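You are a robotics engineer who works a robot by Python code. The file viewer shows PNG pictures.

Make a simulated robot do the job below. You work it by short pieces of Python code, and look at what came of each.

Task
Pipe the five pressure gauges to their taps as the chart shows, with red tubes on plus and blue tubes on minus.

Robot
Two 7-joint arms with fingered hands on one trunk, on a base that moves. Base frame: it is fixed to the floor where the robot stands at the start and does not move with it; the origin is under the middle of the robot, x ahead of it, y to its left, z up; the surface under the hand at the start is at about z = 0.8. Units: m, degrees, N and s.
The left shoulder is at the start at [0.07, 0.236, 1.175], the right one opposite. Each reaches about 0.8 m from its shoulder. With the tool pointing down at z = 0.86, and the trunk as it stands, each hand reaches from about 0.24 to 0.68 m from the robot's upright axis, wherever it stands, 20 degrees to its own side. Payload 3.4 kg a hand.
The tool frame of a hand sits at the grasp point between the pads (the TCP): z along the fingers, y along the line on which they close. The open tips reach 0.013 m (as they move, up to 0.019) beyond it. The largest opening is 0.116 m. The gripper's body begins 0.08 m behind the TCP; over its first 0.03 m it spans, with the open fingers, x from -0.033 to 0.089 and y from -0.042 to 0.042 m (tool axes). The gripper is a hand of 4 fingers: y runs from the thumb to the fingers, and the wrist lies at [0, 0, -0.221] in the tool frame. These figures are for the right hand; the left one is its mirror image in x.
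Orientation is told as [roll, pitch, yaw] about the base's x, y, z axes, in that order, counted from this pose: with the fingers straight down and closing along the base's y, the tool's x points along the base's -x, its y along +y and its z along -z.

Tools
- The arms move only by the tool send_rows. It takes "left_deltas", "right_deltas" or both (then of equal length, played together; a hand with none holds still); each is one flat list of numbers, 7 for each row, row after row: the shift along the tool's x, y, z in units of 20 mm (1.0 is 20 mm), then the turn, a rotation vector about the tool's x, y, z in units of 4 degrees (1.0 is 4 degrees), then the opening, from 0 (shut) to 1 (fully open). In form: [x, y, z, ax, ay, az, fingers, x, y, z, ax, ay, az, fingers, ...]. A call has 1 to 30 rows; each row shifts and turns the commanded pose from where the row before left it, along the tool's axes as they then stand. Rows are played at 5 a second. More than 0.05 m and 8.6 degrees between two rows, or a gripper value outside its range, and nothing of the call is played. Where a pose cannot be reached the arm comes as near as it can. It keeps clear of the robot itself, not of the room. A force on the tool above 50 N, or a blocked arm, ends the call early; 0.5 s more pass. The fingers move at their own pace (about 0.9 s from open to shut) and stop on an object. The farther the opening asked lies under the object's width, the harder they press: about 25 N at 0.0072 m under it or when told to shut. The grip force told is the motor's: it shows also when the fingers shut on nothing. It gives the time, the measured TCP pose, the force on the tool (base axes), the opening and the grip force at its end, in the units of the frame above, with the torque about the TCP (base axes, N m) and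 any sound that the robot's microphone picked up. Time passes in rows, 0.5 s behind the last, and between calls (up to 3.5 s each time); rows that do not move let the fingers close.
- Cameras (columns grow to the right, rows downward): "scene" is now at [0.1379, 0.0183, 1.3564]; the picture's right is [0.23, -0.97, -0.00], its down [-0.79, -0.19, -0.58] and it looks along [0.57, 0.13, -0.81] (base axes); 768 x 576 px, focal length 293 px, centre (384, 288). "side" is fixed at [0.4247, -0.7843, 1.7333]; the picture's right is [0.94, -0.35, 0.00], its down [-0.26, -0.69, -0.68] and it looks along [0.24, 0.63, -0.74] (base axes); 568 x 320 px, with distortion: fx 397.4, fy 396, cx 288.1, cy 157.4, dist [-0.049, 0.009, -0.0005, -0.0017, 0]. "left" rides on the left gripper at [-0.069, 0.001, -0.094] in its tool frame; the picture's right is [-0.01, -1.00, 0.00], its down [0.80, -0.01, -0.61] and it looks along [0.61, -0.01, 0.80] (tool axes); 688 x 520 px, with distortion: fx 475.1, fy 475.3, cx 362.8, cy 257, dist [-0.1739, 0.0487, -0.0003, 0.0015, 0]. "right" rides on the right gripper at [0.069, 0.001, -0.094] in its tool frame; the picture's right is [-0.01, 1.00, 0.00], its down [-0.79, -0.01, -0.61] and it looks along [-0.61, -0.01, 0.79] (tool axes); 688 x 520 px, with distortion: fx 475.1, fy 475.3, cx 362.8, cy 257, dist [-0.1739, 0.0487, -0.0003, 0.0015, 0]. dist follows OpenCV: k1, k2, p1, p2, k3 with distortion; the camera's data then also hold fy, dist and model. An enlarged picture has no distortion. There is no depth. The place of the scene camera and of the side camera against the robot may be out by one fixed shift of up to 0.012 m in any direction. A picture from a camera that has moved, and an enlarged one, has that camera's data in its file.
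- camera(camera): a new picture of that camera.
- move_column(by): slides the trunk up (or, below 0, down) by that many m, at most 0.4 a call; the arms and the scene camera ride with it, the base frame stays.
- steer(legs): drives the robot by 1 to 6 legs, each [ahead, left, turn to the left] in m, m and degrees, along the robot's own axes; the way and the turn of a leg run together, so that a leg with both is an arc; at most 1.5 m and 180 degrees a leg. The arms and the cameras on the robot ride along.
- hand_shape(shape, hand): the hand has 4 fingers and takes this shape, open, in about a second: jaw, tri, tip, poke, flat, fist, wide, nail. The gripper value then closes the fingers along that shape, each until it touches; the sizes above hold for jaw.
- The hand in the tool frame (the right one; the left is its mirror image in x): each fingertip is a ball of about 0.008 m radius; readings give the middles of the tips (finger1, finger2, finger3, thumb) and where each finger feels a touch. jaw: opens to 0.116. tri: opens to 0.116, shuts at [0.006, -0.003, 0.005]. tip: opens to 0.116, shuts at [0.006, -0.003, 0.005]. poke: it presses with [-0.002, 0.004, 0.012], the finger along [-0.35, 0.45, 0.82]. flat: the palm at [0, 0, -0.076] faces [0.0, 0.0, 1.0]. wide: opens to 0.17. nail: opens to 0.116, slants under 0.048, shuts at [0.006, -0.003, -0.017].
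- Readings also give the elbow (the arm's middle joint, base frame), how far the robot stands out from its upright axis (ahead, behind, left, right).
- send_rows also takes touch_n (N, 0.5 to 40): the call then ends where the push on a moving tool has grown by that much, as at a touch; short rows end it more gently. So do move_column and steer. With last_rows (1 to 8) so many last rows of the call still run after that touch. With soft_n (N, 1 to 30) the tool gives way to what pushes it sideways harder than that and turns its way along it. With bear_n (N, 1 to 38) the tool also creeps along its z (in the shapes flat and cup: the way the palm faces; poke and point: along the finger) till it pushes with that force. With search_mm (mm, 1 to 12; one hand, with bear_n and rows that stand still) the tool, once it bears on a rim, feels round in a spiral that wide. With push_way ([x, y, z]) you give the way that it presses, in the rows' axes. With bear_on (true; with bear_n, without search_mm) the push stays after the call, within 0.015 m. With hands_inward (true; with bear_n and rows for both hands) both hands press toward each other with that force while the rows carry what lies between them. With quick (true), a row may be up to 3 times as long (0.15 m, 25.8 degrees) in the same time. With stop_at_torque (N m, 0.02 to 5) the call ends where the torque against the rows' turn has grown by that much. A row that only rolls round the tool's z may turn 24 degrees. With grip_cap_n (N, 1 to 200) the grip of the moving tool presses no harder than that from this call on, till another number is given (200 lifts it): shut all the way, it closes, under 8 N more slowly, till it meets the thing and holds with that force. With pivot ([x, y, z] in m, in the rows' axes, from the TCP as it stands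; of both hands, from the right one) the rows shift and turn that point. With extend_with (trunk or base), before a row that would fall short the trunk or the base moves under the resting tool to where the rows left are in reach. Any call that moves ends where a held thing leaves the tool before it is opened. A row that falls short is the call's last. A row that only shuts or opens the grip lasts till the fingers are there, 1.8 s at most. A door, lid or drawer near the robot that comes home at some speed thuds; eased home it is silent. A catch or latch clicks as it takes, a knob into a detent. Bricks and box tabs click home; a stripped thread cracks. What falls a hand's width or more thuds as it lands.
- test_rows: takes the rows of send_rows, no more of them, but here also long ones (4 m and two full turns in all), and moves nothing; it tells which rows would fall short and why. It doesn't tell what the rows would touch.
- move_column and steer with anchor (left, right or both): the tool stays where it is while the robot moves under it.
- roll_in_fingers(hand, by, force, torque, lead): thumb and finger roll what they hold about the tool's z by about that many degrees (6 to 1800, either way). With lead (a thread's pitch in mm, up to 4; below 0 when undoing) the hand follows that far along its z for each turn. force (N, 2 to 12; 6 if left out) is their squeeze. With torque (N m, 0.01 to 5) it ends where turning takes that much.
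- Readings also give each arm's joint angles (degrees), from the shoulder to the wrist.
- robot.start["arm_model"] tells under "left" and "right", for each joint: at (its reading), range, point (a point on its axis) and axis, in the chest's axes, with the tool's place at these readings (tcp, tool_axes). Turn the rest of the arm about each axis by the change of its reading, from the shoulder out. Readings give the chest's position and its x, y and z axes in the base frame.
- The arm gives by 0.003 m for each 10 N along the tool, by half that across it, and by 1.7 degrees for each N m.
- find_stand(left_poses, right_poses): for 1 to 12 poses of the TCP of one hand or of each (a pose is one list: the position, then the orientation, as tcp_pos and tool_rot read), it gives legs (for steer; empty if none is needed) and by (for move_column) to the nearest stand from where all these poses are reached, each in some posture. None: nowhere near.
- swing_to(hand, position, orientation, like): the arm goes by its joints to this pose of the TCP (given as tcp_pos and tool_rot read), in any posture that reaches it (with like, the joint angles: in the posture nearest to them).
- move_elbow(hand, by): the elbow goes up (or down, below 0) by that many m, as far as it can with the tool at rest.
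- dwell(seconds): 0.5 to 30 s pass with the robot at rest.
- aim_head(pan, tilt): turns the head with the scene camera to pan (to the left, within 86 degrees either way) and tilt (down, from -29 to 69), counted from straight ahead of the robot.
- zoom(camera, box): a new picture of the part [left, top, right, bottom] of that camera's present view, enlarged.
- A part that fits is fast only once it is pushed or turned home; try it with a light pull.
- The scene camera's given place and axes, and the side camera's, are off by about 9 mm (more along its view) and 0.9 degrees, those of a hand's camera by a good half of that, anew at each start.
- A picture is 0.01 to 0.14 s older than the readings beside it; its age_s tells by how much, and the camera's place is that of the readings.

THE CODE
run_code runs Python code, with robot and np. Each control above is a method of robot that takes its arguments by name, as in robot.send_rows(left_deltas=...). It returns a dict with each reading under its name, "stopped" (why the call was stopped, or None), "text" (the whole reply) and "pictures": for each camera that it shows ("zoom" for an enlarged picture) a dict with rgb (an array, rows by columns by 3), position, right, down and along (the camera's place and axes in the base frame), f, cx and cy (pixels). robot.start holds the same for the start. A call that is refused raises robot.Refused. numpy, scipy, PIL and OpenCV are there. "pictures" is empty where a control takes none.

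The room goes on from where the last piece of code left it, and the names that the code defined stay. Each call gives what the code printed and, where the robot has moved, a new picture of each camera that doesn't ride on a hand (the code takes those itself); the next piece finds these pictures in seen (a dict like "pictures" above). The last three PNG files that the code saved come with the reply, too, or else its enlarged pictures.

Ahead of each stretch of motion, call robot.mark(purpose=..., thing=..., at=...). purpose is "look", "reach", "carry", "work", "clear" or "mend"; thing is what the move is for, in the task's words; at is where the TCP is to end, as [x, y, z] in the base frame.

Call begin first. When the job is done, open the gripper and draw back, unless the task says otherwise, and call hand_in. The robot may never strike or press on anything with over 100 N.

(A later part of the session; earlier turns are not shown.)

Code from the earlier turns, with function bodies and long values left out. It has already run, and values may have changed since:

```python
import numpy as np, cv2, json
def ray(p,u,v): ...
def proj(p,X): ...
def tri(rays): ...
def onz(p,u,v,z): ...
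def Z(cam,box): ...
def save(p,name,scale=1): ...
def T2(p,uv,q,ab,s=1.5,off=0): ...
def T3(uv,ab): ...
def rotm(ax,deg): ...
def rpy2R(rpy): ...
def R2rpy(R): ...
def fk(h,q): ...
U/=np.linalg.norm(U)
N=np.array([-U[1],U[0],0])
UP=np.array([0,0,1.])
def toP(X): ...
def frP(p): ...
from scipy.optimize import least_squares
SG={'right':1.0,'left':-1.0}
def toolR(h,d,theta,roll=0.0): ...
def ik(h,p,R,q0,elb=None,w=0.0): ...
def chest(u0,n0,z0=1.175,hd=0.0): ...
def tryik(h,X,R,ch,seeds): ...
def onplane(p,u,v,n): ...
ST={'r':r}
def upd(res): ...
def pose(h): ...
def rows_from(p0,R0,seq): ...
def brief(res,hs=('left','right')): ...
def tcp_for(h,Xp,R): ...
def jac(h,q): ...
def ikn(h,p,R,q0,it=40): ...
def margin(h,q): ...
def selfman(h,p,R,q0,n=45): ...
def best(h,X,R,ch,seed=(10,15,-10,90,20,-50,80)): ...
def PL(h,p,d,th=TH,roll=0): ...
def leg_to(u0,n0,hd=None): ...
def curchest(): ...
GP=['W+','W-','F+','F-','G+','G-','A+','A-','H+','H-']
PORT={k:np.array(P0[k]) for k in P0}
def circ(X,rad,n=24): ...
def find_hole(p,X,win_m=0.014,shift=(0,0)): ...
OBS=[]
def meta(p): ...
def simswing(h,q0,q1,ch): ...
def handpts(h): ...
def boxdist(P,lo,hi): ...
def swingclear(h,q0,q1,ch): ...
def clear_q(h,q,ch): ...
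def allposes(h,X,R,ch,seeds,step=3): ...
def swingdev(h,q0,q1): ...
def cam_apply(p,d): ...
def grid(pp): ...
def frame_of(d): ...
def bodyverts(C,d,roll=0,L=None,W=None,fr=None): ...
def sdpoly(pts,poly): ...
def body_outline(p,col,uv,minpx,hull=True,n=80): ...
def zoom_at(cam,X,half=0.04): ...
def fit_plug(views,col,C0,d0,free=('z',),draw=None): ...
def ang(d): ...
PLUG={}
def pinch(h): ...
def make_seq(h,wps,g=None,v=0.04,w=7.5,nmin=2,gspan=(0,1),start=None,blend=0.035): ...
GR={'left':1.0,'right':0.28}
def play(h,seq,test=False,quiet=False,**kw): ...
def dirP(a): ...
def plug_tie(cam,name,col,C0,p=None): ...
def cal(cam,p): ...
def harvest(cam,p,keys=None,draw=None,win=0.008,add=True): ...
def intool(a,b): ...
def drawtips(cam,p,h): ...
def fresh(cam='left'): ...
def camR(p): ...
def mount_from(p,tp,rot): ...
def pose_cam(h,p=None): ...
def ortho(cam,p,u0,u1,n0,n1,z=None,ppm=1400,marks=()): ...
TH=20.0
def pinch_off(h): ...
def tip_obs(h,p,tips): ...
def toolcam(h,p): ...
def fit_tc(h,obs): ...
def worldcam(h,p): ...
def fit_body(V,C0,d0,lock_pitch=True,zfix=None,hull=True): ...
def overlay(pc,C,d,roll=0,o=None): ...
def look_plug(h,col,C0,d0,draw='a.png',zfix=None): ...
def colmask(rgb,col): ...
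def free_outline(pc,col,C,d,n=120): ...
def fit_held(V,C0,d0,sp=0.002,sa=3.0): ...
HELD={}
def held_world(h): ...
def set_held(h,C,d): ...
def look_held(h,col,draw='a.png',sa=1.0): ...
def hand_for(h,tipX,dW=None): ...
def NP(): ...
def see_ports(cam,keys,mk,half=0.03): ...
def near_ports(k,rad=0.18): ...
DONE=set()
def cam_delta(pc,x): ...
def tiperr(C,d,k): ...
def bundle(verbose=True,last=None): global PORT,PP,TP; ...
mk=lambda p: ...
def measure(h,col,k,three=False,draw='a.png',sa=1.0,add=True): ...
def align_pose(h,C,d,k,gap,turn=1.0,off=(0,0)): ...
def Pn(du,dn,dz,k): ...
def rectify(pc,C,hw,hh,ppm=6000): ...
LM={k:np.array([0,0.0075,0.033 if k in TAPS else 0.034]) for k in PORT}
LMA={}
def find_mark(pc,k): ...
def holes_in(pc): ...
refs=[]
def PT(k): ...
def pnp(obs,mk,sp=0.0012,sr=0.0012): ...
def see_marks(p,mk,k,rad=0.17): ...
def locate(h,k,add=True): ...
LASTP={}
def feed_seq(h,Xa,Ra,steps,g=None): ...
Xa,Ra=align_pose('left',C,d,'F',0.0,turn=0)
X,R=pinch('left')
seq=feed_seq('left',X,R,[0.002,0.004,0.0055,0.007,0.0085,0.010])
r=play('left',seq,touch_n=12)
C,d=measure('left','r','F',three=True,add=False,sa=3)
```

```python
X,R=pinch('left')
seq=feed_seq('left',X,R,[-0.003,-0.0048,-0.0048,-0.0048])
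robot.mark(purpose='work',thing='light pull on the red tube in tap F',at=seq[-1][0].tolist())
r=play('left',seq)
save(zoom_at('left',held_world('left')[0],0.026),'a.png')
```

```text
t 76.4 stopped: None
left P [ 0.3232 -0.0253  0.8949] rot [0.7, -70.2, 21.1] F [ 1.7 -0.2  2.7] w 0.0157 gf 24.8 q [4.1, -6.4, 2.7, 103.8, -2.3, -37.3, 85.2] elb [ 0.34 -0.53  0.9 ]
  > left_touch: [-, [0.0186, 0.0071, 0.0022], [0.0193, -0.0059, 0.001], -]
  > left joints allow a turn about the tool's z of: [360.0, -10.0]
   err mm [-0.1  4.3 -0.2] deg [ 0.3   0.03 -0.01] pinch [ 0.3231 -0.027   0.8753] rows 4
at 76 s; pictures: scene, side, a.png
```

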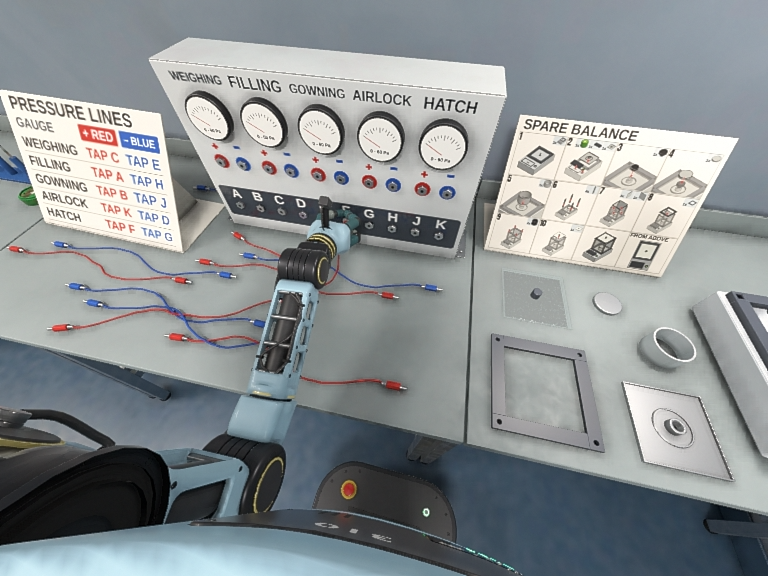

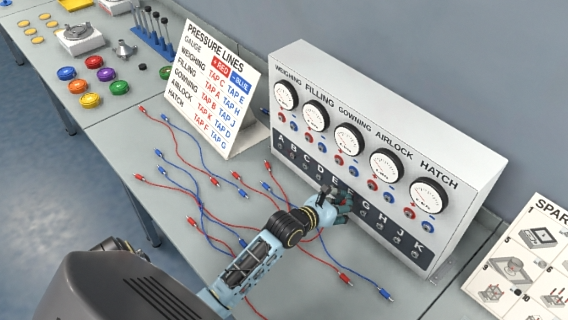

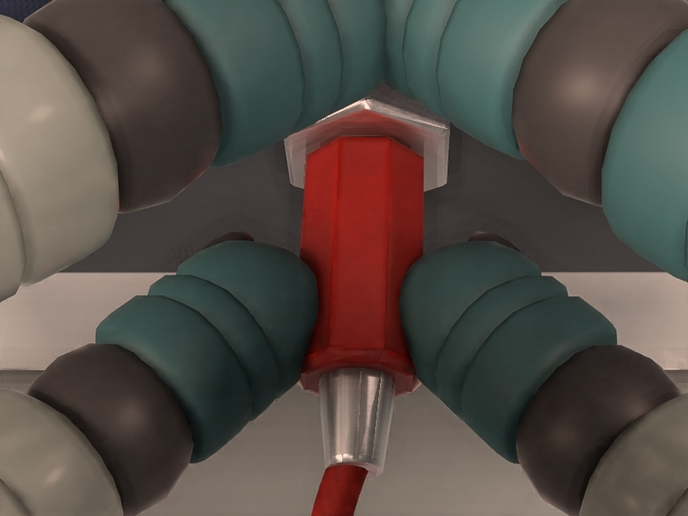

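```python
X,R=pinch('left')
seq=feed_seq('left',X,R,[-0.0018,-0.003,-0.003,-0.003])
r=play('left',seq)
save(zoom_at('left',held_world('left')[0],0.026),'a.png')
```

```text
t 79.3 stopped: None
left P [ 0.3236 -0.0262  0.8927] rot [0.6, -70.4, 21.0] F [1.9 4.8 2.6] w 0.0156 gf 25.2 q [3.7, -6.4, 2.7, 104.2, -2.3, -37.0, 85.2] elb [ 0.34 -0.54  0.9 ]
  > left_touch: [-, [0.0186, 0.0067, 0.0021], [0.0189, -0.0057, 0.0023], -]
  > left joints allow a turn about the tool's z of: [360.0, -10.0]
   err mm [ 0.4  2.1 -2.2] deg [ 0.2  -0.04 -0.19] pinch [ 0.3235 -0.0279  0.8731] rows 4
at 79 s; pictures: scene, side, a.png
```

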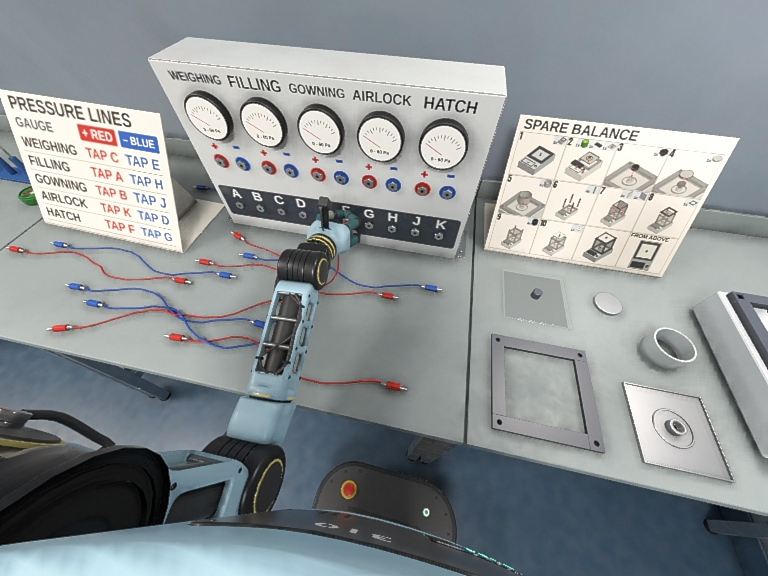

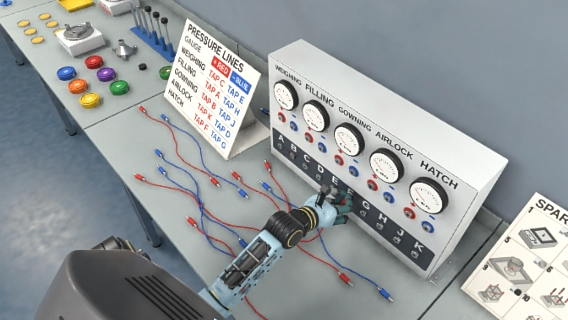

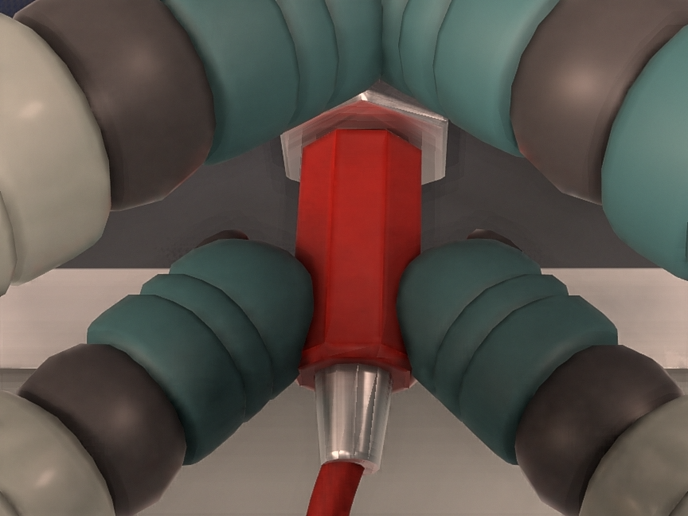

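```python
DONE.add('F')
def release_seq(h,g=0.27):
    X,R=pinch(h);n_=NP()
    return [(tcp_for(h,X-n_*0.0003,R),R,0.16),(tcp_for(h,X-n_*0.001,R),R,g),(tcp_for(h,X-n_*0.003+UP*0.001,R),R,g)],(X-n_*0.003+UP*0.001,R)
def leave_and_go(h,wps,g=0.27,v=0.035,back=0.03,up=0.025,g2=None):
    s0,st=release_seq(h,g);old=GR[h];GR[h]=g
    s1=make_seq(h,[(st[0]-NP()*back+UP*up,st[1])]+wps,start=st,v=v,g=g2 or g);GR[h]=old
    return s0+s1
PLUG['b1R']=(TP['b1R'],dirP(0.3))
Rg=toolR('left',dirP(10),TH);Xh=PLUG['b1R'][0]-U*0.012-N*0.004+UP*0.06
seq=leave_and_go('left',[(frP([0.42,-0.115,0.91]),toolR('left',dirP(55),TH)),(Xh,Rg)])
print(len(seq),play('left',seq,test=True).split('\n')[0])
robot.mark(purpose='clear',thing='red tube in tap F',at=seq[6][0].tolist())
r=play('left',seq)
save(robot.camera(camera='left')['pictures']['left'],'a.png')
save(zoom_at('side',frP([0.3,-0.08,0.85]),0.16),'b.png',1.5);save(zoom_at('scene',frP([0.25,-0.1,0.83]),0.17),'c.png')
```

```text
16 every row is in reach
t 86.4 stopped: None
left P [ 0.5403 -0.11    0.8875] rot [-0.9, -70.0, -57.6] F [ 0.2 -0.3  0.7] w 0.0321 gf 0.1 q [26.1, 16.7, -23.0, 79.2, 88.3, -65.6, 19.2] elb [ 0.24 -0.44  0.95]
  > left joints allow a turn about the tool's z of: [190.0, -150.0]
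   err mm [ 2.3 -2.5  1.3] deg [-0.3  -0.06  0.13] pinch [ 0.5385 -0.1104  0.8679] rows 16
at 86 s; pictures: scene, side, a.png, b.png, c.png
```

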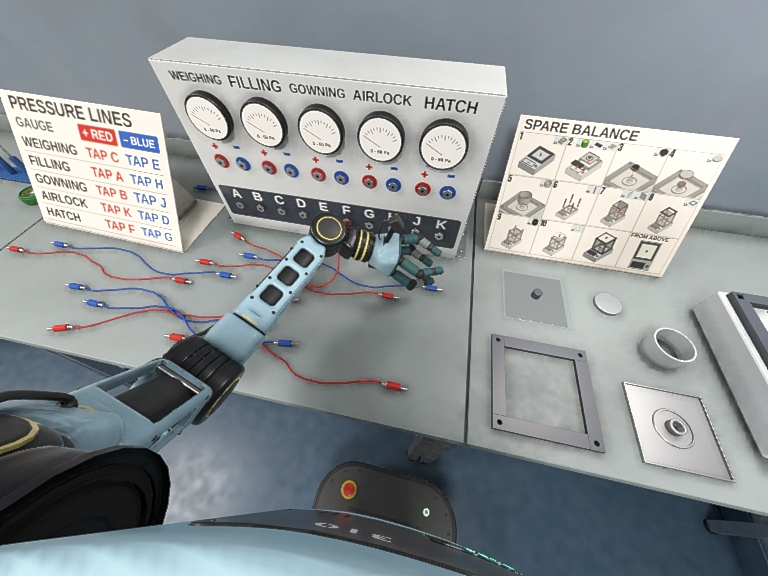

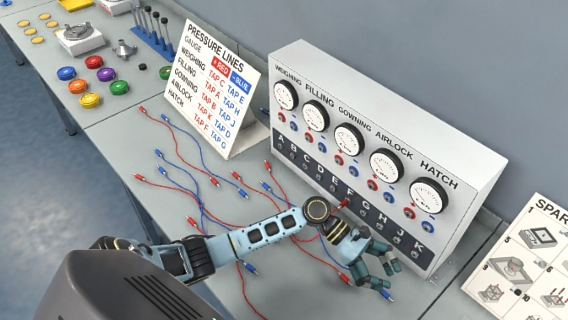

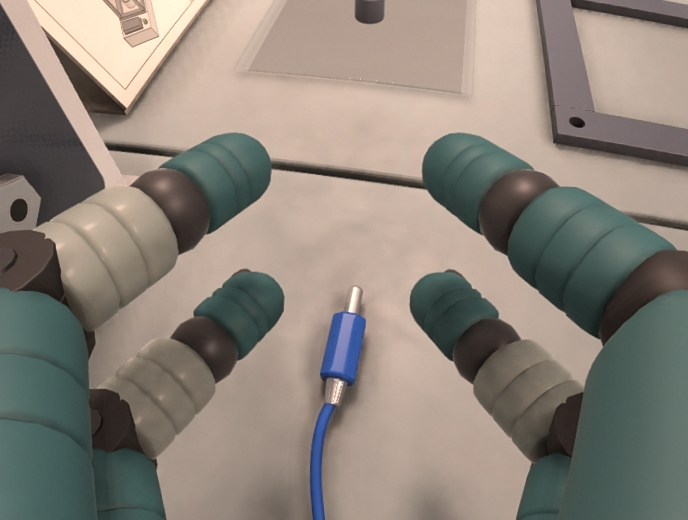

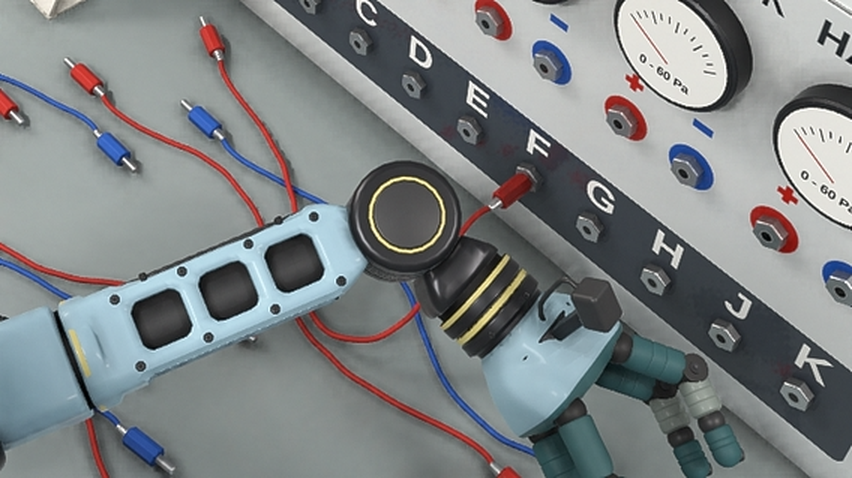

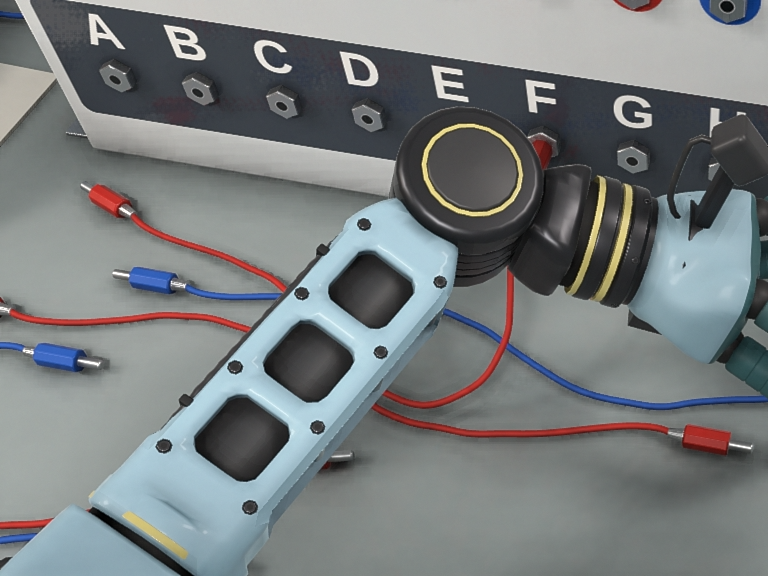

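```python
def down_to(h,col,C,d,yaw=0.0,side=0.0,back=0.0062,g=None,th=None,look=True):
    C,d=look_plug(h,col,C,d,draw='a.png') if look else (C,d)
    if abs(C[2]-0.8064)>0.003: print('HEIGHT ODD')
    Rg=toolR(h,rotm(UP,yaw)@d,th or TH);Xt=C-d*back+np.cross(UP,d)*side;zt=(C[2]+0.8064)/2+0.001;X0,R0_=pinch(h);g=g or GR[h]
    s0=make_seq(h,[(np.r_[Xt[:2],zt+0.0075],Rg)],g=g,v=0.012,w=4)
    seq=s0+[(tcp_for(h,np.r_[Xt[:2],zt+dz],Rg),Rg,g) for dz in (0.004,0.0022,0.001,0,-0.001,-0.002,-0.003,-0.004,-0.005)]
    res=play(h,seq,touch_n=3)
    C,d=look_plug(h,col,C,d,draw='b.png');X,R=pinch(h);v=C-X
    print(' plug centre from pinch: along %.1f side %.1f up %.1f'%(v@d*1000,v@np.cross(UP,d)*1000,v[2]*1000));return C,d
def close_on(h,col,C,d,back=0.0062):
    X,R=pinch(h);e=(C-X)@d-back;sh=d*e if abs(e)>0.0015 else 0*d;p=tcp_for(h,X+sh,R)
    res=play(h,[(p,R,0.16),(p,R,0.055)]);print(res[h+'_fingertips'])
    HELD[h]=(np.array([-0.0168*SG[h],0.0003,0.0078]),d@R);look_held(h,col,draw='c.png')
robot.mark(purpose='reach',thing='blue tube near the panel',at=tcp_for('left',PLUG['b1R'][0]-U*0.006,Rg).tolist())
C,d=down_to('left','b',*PLUG['b1R'],yaw=7)
```

```text
plug [ 0.5503 -0.1046  0.8048] ang 0.3 roll -3.5 rms 0.1
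t 90.5 stopped: stopped in row 13 (left hand): the force on the tool changed by as much as was asked; the commanded pose now lies on the row's line, as far along as the tool got
left P [ 0.5443 -0.1019  0.8275] rot [0.4, -70.0, -61.8] F [1.1 0.5 0. ] w 0.0321 gf 0.1 q [29.3, 11.5, -23.3, 61.6, 90.9, -67.3, 3.6] elb [ 0.27 -0.43  0.95]
  > left joints allow a turn about the tool's z of: [170.0, -170.0]
  > stopped in row 13 (left hand): the force on the tool changed by as much as was asked; the commanded pose now lies on the row's line, as far along as the tool got
   err mm [-1.6  2.5  6.3] deg [ 0.14  0.02 -0.18] pinch [ 0.5425 -0.102   0.8079] rows 15
plug [ 0.5496 -0.1031  0.8051] ang 0.2 roll -6.2 rms 0.16
 plug centre from pinch: along 7.1 side -1.1 up -2.9
at 90 s; pictures: scene, side, a.png, b.png
```

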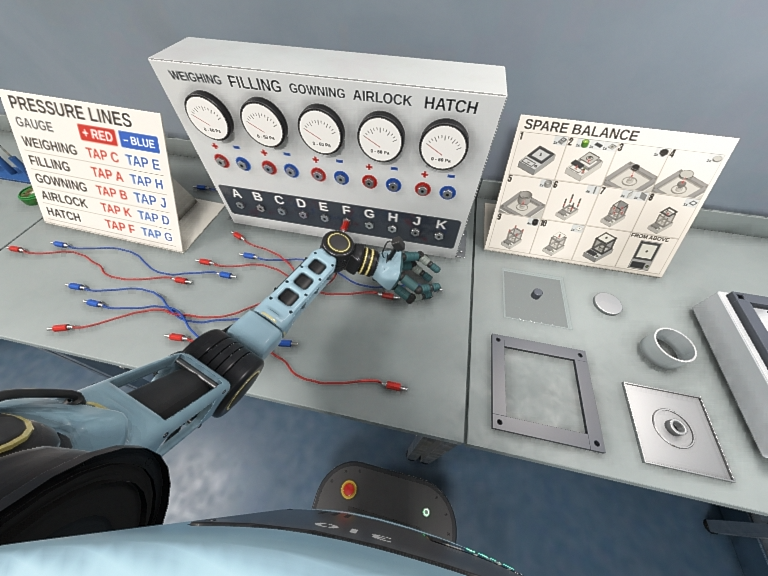

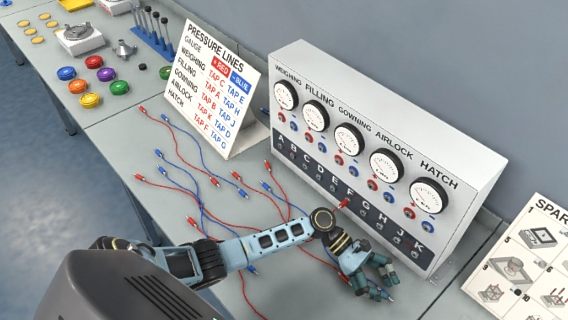

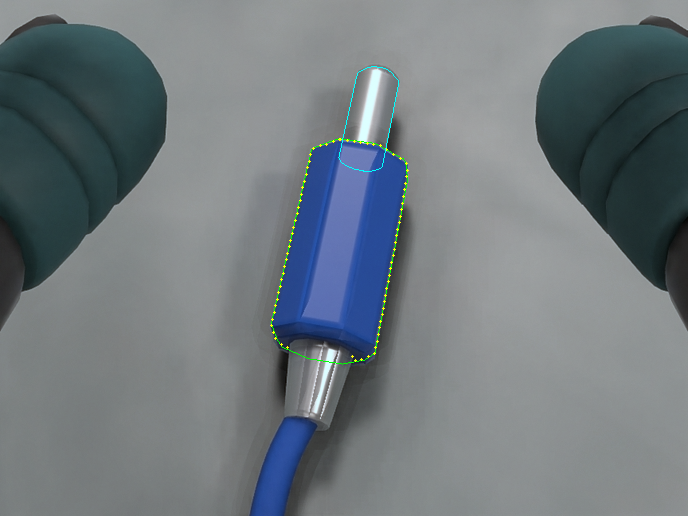

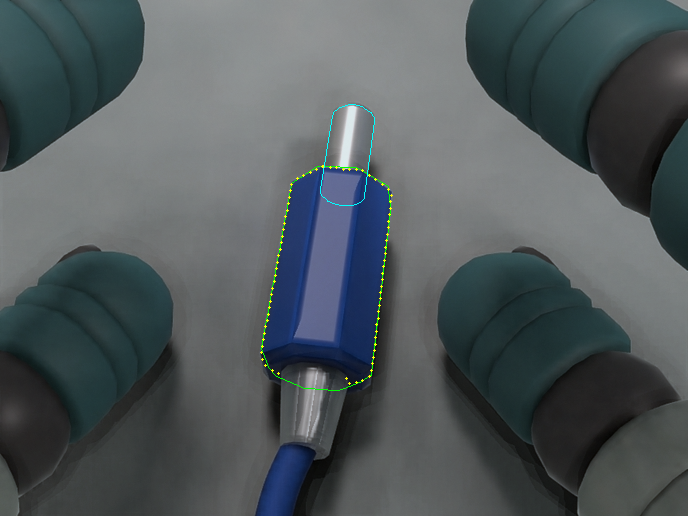

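```python
close_on('left','b',C,d)
def carry_to(h,k,via,gap=0.014,v=0.035,lift=0.03,test=True):
    X0,R0_=pinch(h);Ct,dt=HELD[h];dt2=dt.copy();dt2[1]*=0.4;dt2/=np.linalg.norm(dt2);HELD[h]=(Ct,dt2);Xe,Re=hand_for(h,PORT[k]-NP()*gap)
    wps=([(X0+UP*lift,R0_)] if lift else [])+via+[(Xe-NP()*0.02,Re),(Xe,Re)];seq=make_seq(h,wps,v=v)
    t=play(h,seq,test=True).split('\n')[0];print(len(seq),t);return seq,t.startswith('every')
seq,ok=carry_to('left','G',[(frP([0.46,-0.12,0.875]),toolR('left',dirP(50),TH))])
if ok and ST['r']['left_grip_width']>0.012:
    robot.mark(purpose='carry',thing='blue tube to tap G',at=seq[-1][0].tolist())
    r=play('left',seq);C,d=measure('left','b','G',three=True);save(LASTP['left'],'b.png')
```

```text
t 93.5 stopped: None
left P [ 0.5443 -0.1019  0.8275] rot [0.6, -70.1, -61.8] F [-0.9 -0.2 -0.8] w 0.0105 gf 13.2 q [29.3, 11.5, -23.3, 61.6, 90.9, -67.3, 3.6] elb [ 0.27 -0.43  0.95]
  > left_touch: [-, [0.0188, 0.0068, 0.0025], [0.0181, -0.0064, 0.0036], -]
  > left joints allow a turn about the tool's z of: [170.0, -170.0]
   err mm [0. 0. 0.] deg [ 0.08 -0.09  0.19] pinch [ 0.5425 -0.102   0.8079] rows 2
[[-0.0191, 0.0034, 0.0014], [0.0198, 0.0126, 0.0029], [0.0189, -0.0112, 0.0033], [-0.0187, -0.0068, 0.0016]]
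held tool [0.0174 0.001  0.0095] [-0.336 -0.031  0.941] world [ 0.5471 -0.1005  0.8079] ang 5.6 pitch -0.3 roll 1.0 [0.05]
14 every row is in reach
at 94 s; pictures: scene, side, c.png
```

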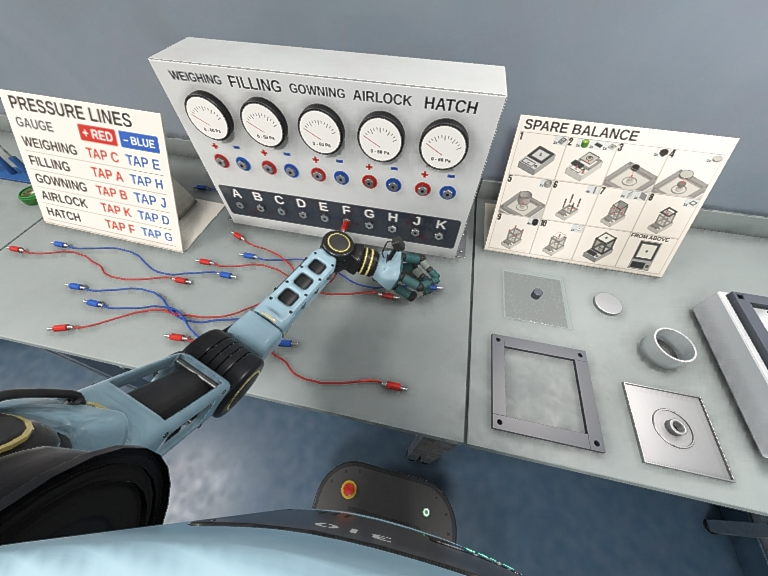

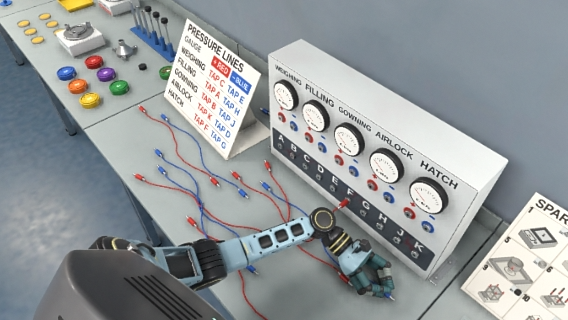

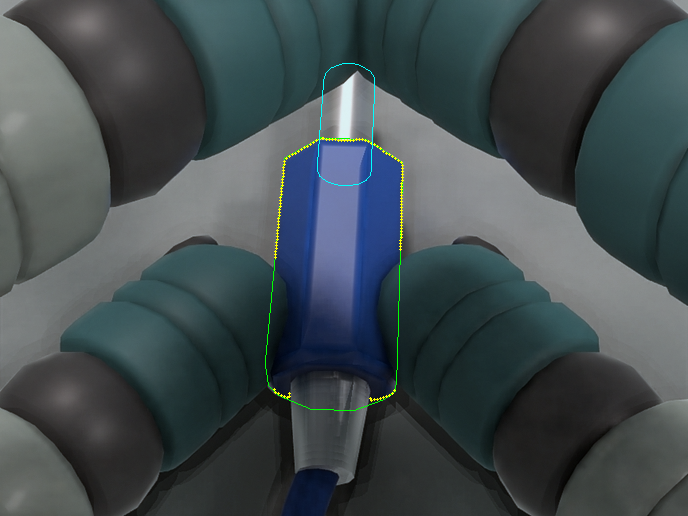

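```python
GR['left']=0.0
HELD['left']=(np.array([0.0168,0.0008,0.0082]),HELD['left'][1])
seq,ok=carry_to('left','G',[(frP([0.46,-0.12,0.875]),toolR('left',dirP(50),TH))])
robot.mark(purpose='carry',thing='blue tube to tap G',at=seq[-1][0].tolist())
r=play('left',seq);print(r['left_fingertips']);C,d=measure('left','b','G',three=True);save(LASTP['left'],'b.png')
```

```text
14 every row is in reach
t 97.4 stopped: None
left P [ 0.3804 -0.0515  0.8928] rot [0.0, -70.4, 22.2] F [0.2 0.6 1. ] w 0.0104 gf 25.1 q [-1.3, -8.5, -6.6, 108.0, -17.5, -37.4, 98.7] elb [ 0.35 -0.56  0.9 ]
  > left_touch: [-, [0.0185, 0.0069, 0.0031], [0.0192, -0.0057, 0.0032], -]
  > left joints allow a turn about the tool's z of: [360.0, 0.0]
   err mm [ 0.7 -0.6 -0.6] deg [0.03 0.   0.12] pinch [ 0.3804 -0.0532  0.8732] rows 14
[[-0.0189, 0.0031, 0.0014], [0.0198, 0.0126, 0.0029], [0.0189, -0.0112, 0.0033], [-0.0184, -0.0072, 0.0015]]
 hand pnp [ 0.01 -0.08  0.07] [-0.53 -1.05  0.35] {'E': 0.13, 'H': 0.04, 'mF': 0.33, 'mG': 0.11, 'mH': 0.13}
 hand view: tip [ -0.47 -13.16  -0.12] [-0.65 -0.03] roll 0.6 [0.03]
 all views: tip [ -0.62 -12.62  -0.88] [-1.06 -0.26] roll 0.0 [0.06, 0.19, 0.58]
 held [0.017  0.0009 0.0093] [-0.331  0.012  0.944]
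at 101 s; pictures: scene, side, a.png, b.png
```

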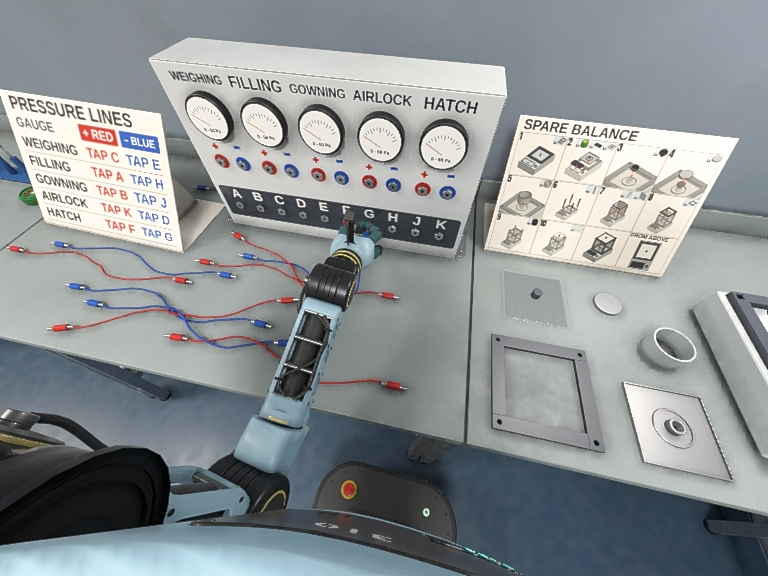

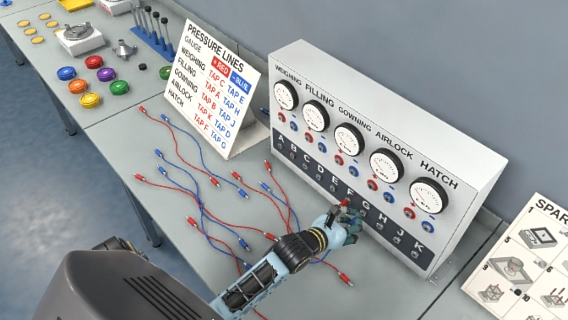

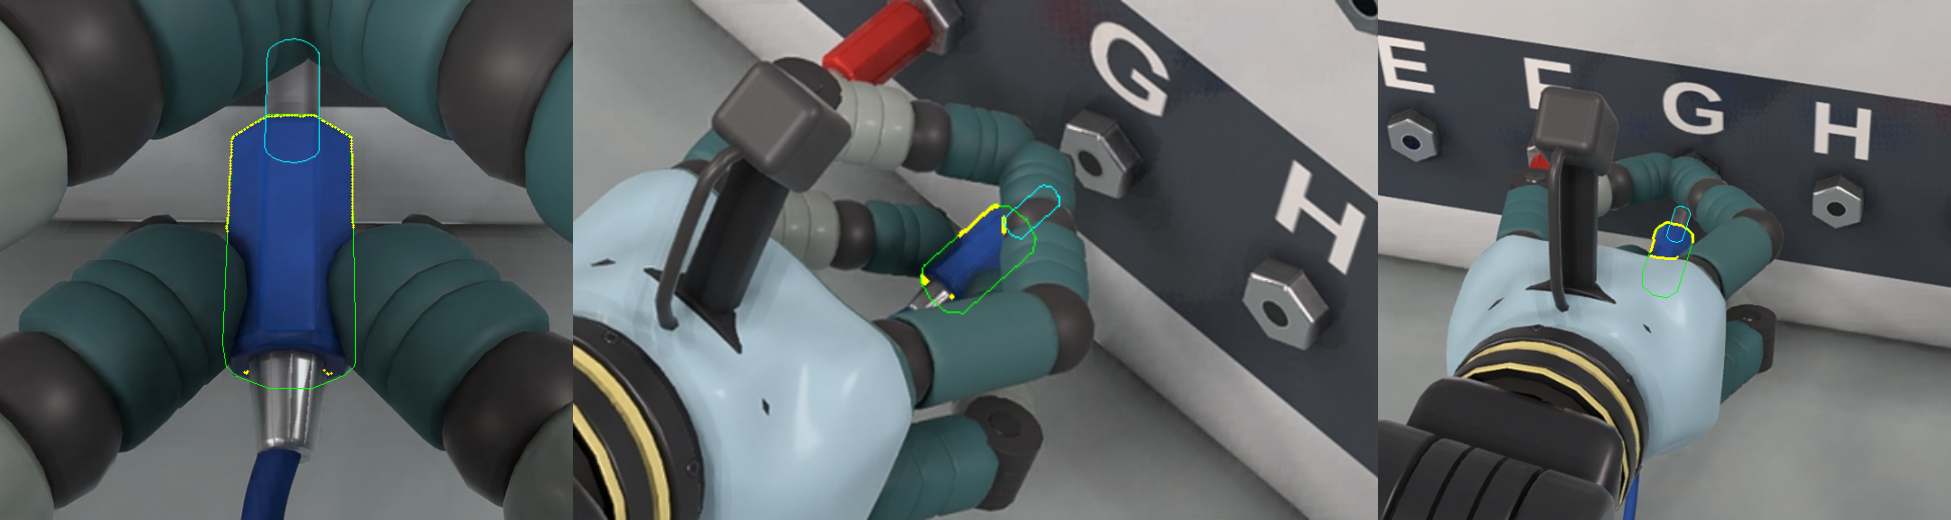

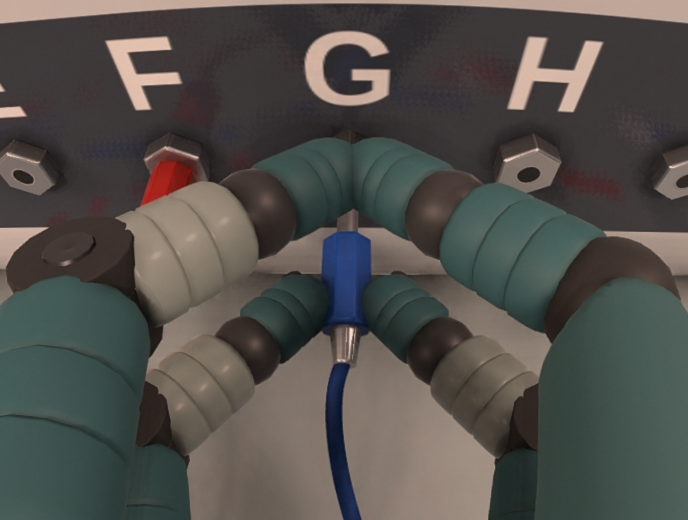

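```python
def Fn(h): return float(np.array(ST['r'][h+'_contact_force'])@NP())
def feed(h,col,k,C,d,off=(0,0),turn=None):
    e,a=tiperr(C,d,k);turn=(1.0 if np.abs(a).max()>1.5 else 0.0) if turn is None else turn
    Xa,Ra=align_pose(h,C,d,k,0.0,turn=turn,off=off);g0=e[1]/1000
    st=[s for s in np.linspace(g0,-0.003,max(2,int(np.ceil((-0.003-g0)/0.005))+1))[1:]] if g0<-0.004 else [g0*0.7]
    seq=feed_seq(h,Xa,Ra,st+[-0.0013,0.0,0.0013,0.0027,0.0042]);res=play(h,seq,touch_n=4)
    C,d=measure(h,col,k,three=False,add=False,sa=3);e,a=tiperr(C,d,k)
    return e[1]>2.0 and abs(e[0])<1.5 and abs(e[2])<2.5,C,d
def home(h,k,depth):
    X,R=pinch(h);rem=0.0135-depth/1000+0.0032;n=max(2,int(np.ceil(rem/0.0022)));res=play(h,feed_seq(h,X,R,list(np.linspace(0,rem,n+1)[1:])),touch_n=14)
    snap='snap' in res['text'];f=-Fn(h)
    if not snap: print('NO SNAP');return False
    X,R=pinch(h);b=0.0032+max(f,0)*0.00045;res=play(h,feed_seq(h,X,R,[-b*0.55,-b,-b,-b]));print(' pull %.1f N, moved %.1f mm'%(Fn(h),(pinch(h)[0]-X)@NP()*1000))
    save(zoom_at(h,held_world(h)[0],0.026),'c.png');return True
def insert(h,col,k,C,d,name,**kw):
    robot.mark(purpose='work',thing=name,at=tcp_for(h,PORT[k]-NP()*0.019,pose(h)[1]).tolist())
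    ok,C,d=feed(h,col,k,C,d,**kw)
    if not ok: print('NOT IN');return False,C,d
    return home(h,k,tiperr(C,d,k)[0][1]),C,d
ok,C,d=insert('left','b','G',C,d,'blue tube into tap G',off=(0,-0.0003))
```

```text
t 102.5 stopped: None
left P [ 0.3805 -0.0377  0.8939] rot [-0.2, -70.3, 22.3] F [-0.7 -3.3  0.2] w 0.0104 gf 25.1 q [2.1, -9.0, -5.9, 104.4, -17.5, -37.1, 98.6] elb [ 0.35 -0.54  0.91]
  > left_touch: [-, [0.0187, 0.0069, 0.0026], [0.0192, -0.0053, 0.0033], -]
  > left joints allow a turn about the tool's z of: [360.0, 0.0]
   err mm [-0.4 -3.   0.5] deg [-0.1  -0.07 -0.09] pinch [ 0.3806 -0.0394  0.8743] rows 7
 hand pnp [ 0.01 -0.    0.  ] [ 0.24 -2.14  2.14] {'mF': 0.18, 'mG': 0.52, 'mH': 0.16}
 hand view: tip [-0.1   2.98 -1.  ] [-2.01 -1.93] roll 0.5 [0.13]
 held [0.0165 0.0012 0.0091] [-0.305  0.03   0.952]
t 105.7 stopped: None
left P [ 0.3806 -0.0251  0.8937] rot [-0.2, -69.9, 22.4] F [-1.6 -9.1  0.8] w 0.0102 gf 24.9 q [4.6, -9.1, -5.3, 101.6, -17.1, -37.3, 98.4] elb [ 0.35 -0.53  0.91]
  > left_touch: [-, [0.0193, 0.0073, 0.0034], [0.0192, -0.0056, 0.0021], -]
  > left joints allow a turn about the tool's z of: [360.0, 0.0]
  > heard: snap
   err mm [ 0.2 -1.1 -0.2] deg [-0.4  -0.01  0.1 ] pinch [ 0.3807 -0.0269  0.8741] rows 7
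t 106.6 stopped: None
left P [ 0.3804 -0.0264  0.8953] rot [-0.2, -70.4, 22.4] F [-2.   3.8  0.7] w 0.0103 gf 25.4 q [3.8, -8.1, -6.1, 102.6, -17.6, -37.1, 99.9] elb [ 0.35 -0.53  0.9 ]
  > left_touch: [-, [0.0198, 0.0076, 0.003], [0.0189, -0.0062, 0.0023], -]
  > left joints allow a turn about the tool's z of: [360.0, 0.0]
   err mm [-0.3  6.   1.6] deg [0.5  0.01 0.  ] pinch [ 0.3804 -0.028   0.8757] rows 4
 pull 3.8 N, moved -1.1 mm
at 107 s; pictures: scene, side, a.png, c.png
```

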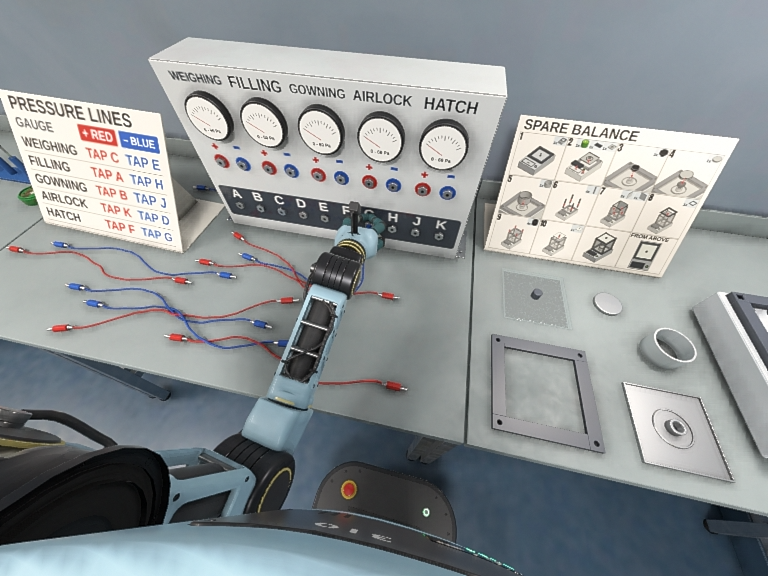

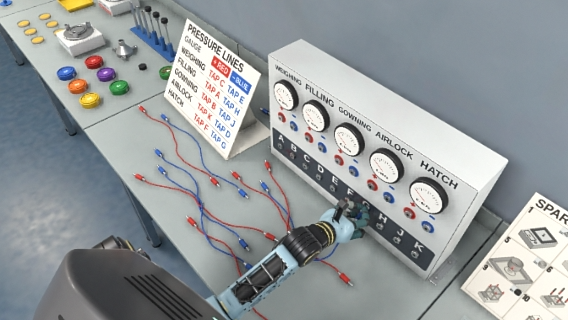

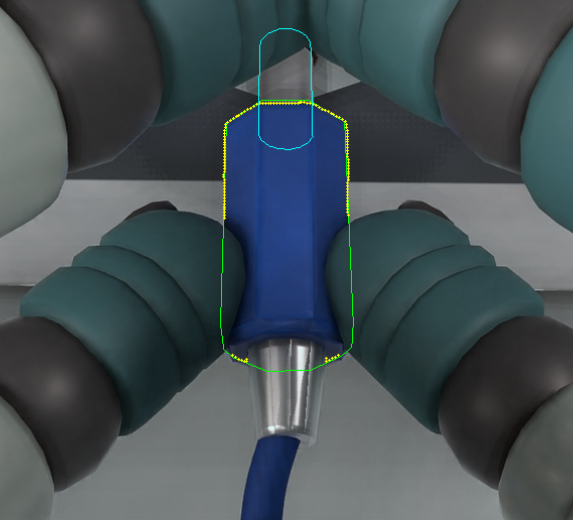

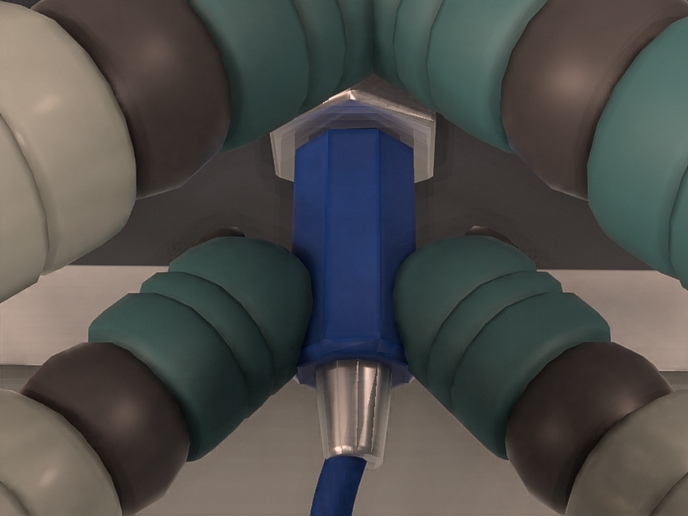

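```python
DONE.add('G')
def scene_plug(col,C0,d0,cams=('scene',),draw=None):
    V=[]
    for cam in cams:
        pc=cal(cam,zoom_at(cam,C0,0.04));s=pc['f']/((C0-pc['position'])@pc['along']);o=body_outline(pc,col,proj(pc,C0),0.008*s);V.append((pc,o,s))
    pc,o,s=V[0];C,d,ro,e=fit_body(V,onz(pc,*o.mean(0),0.8064),d0,zfix=0.8064);print(' seen',toP(C).round(4),round(ang(d),1),'rms',round(e,2))
    if draw: save(overlay(pc,C,d,ro,o),draw)
    return C,d
def hover_for(h,C,d,yaw=0.0,up=0.03,th=None): return C-d*(0.0062+up*0.15)+UP*(up+0.001),toolR(h,rotm(UP,yaw)@d,th or TH)
PLUG['r2R']=scene_plug('r',TP['r2R'],U)
Xh,Rg=hover_for('left',*PLUG['r2R'],yaw=6,up=0.04)
seq=leave_and_go('left',[(frP([0.42,-0.125,0.895]),toolR('left',dirP(45),TH)),(Xh,Rg)])
print(len(seq),play('left',seq,test=True).split('\n')[0])
robot.mark(purpose='clear',thing='blue tube in tap G',at=seq[6][0].tolist())
r=play('left',seq)
save(robot.camera(camera='left')['pictures']['left'],'a.png')
save(zoom_at('side',frP([0.33,-0.1,0.85]),0.13),'b.png',1.5);save(zoom_at('scene',frP([0.25,-0.1,0.83]),0.17),'c.png')
```

```text
seen [ 0.4548 -0.1477  0.8064] -0.1 rms 0.14
17 every row is in reach
t 114.7 stopped: None
left P [ 0.4427 -0.1501  0.8664] rot [-0.7, -70.0, -62.3] F [-0.7  0.3 -0.3] w 0.0315 gf 0.0 q [22.2, 35.5, -27.4, 81.5, 109.5, -67.8, 7.1] elb [ 0.16 -0.47  0.97]
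  > left joints allow a turn about the tool's z of: [180.0, -170.0]
   err mm [-1.7 -2.6 -0.6] deg [-0.24 -0.03 -0.29] pinch [ 0.4409 -0.1503  0.8468] rows 17
at 115 s; pictures: scene, side, a.png, b.png, c.png
```

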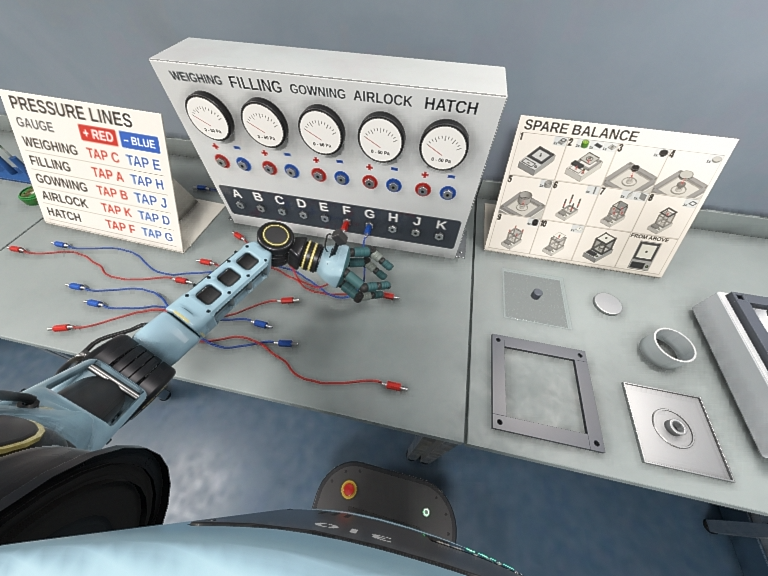

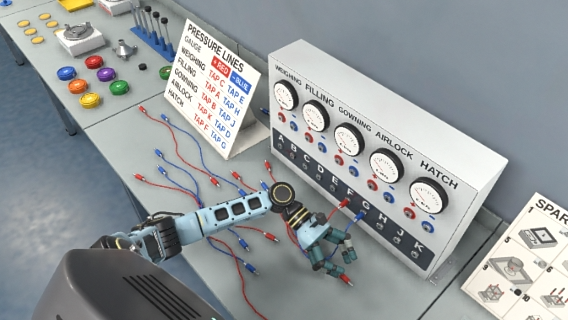

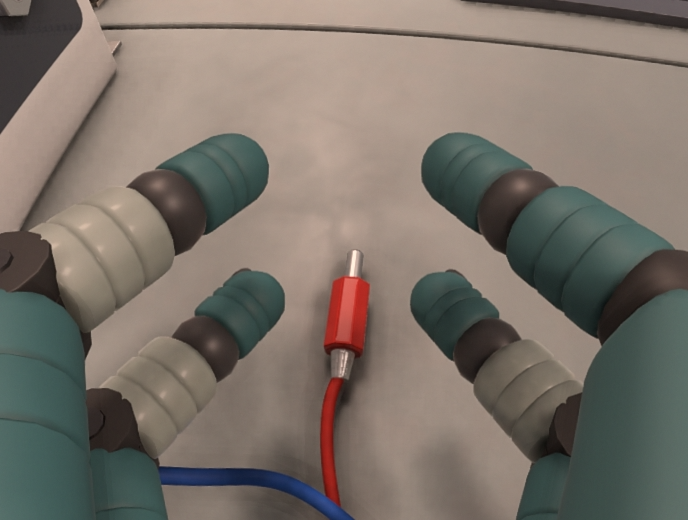

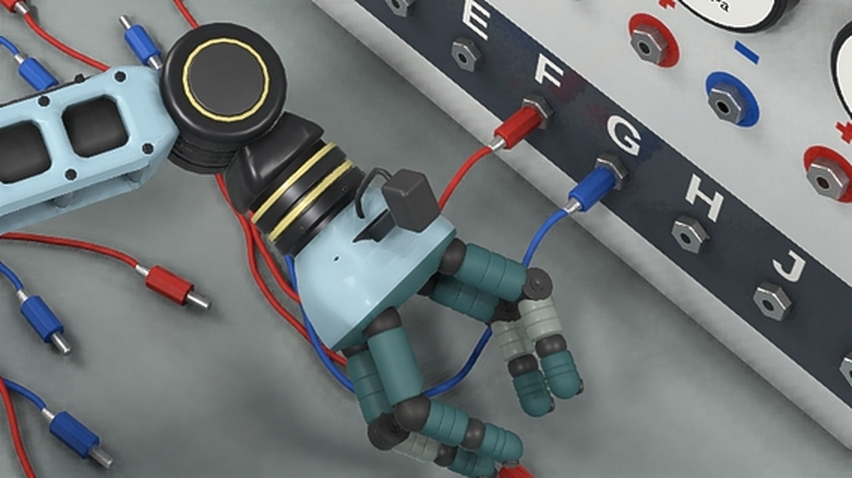

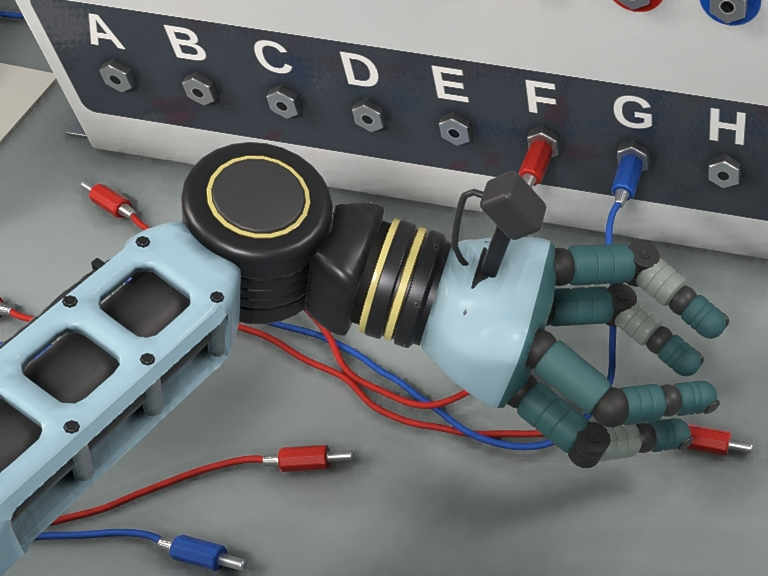

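```python
def close_on(h,col,C,d,back=0.0065):
    X,R=pinch(h);e=(C-X)@d-back;sh=d*e if abs(e)>0.0015 else 0*d;p=tcp_for(h,X+sh,R)
    res=play(h,[(p,R,0.16),(p,R,0.0)]);print(res[h+'_fingertips'])
    HELD[h]=(np.array([-0.0168*SG[h],0.0005,0.0085]),d@R);look_held(h,col,draw='c.png')
def grab(h,col,key,name,**kw):
    C,d=PLUG[key];robot.mark(purpose='reach',thing=name,at=tcp_for(h,C-d*0.006,pose(h)[1]).tolist())
    C,d=down_to(h,col,C,d,**kw);PLUG[key]=(C,d);X,R=pinch(h);v=C-X
    if -0.0048<v[2]<0 and abs(v@np.cross(UP,d))<0.008 and 0.002<v@d<0.011:
        close_on(h,col,C,d);return True
    print('NOT CLOSED');return False
ok=grab('left','r','r2R','second red tube',yaw=5)
```

```text
plug [ 0.4564 -0.147   0.8053] ang 0.1 roll -6.4 rms 0.13
t 117.7 stopped: stopped in row 10 (left hand): the force on the tool changed by as much as was asked; the commanded pose now lies on the row's line, as far along as the tool got
left P [ 0.4528 -0.1479  0.8258] rot [0.5, -69.8, -63.8] F [-0.4 -0.   0.4] w 0.0314 gf 0.0 q [23.0, 30.8, -28.8, 73.3, 108.3, -68.1, 0.3] elb [ 0.18 -0.46  0.96]
  > left joints allow a turn about the tool's z of: [170.0, -180.0]
  > stopped in row 10 (left hand): the force on the tool changed by as much as was asked; the commanded pose now lies on the row's line, as far along as the tool got
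   err mm [ 0.8 -1.1  4.4] deg [0.15 0.21 0.1 ] pinch [ 0.4509 -0.148   0.8062] rows 13
plug [ 0.4567 -0.1485  0.8031] ang -2.5 roll -5.7 rms 0.12
 plug centre from pinch: along 5.8 side -0.2 up -3.1
t 120.2 stopped: None
left P [ 0.4529 -0.1479  0.8259] rot [0.5, -69.8, -63.8] F [-0.1  1.2  1.1] w 0.0 gf 25.7 q [23.0, 30.8, -28.8, 73.2, 108.4, -68.1, 0.3] elb [ 0.18 -0.46  0.96]
  > left_touch: [-, [0.0193, 0.0055, 0.0024], [0.0176, -0.0079, 0.0042], -]
  > left joints allow a turn about the tool's z of: [170.0, -180.0]
   err mm [ 0.1 -0.   0.1] deg [0. 0. 0.] pinch [ 0.451  -0.1481  0.8063] rows 2
[[-0.019, 0.007, 0.0055], [0.0188, 0.0115, 0.0039], [0.0185, -0.0112, 0.0037], [-0.0192, -0.002, 0.0054]]
held tool [0.0181 0.0001 0.0084] [-0.345 -0.085  0.935] world [ 0.4545 -0.1477  0.806 ] ang 0.3 pitch 0.0 roll -0.6 [0.05]
at 120 s; pictures: scene, side, a.png, b.png, c.png
```

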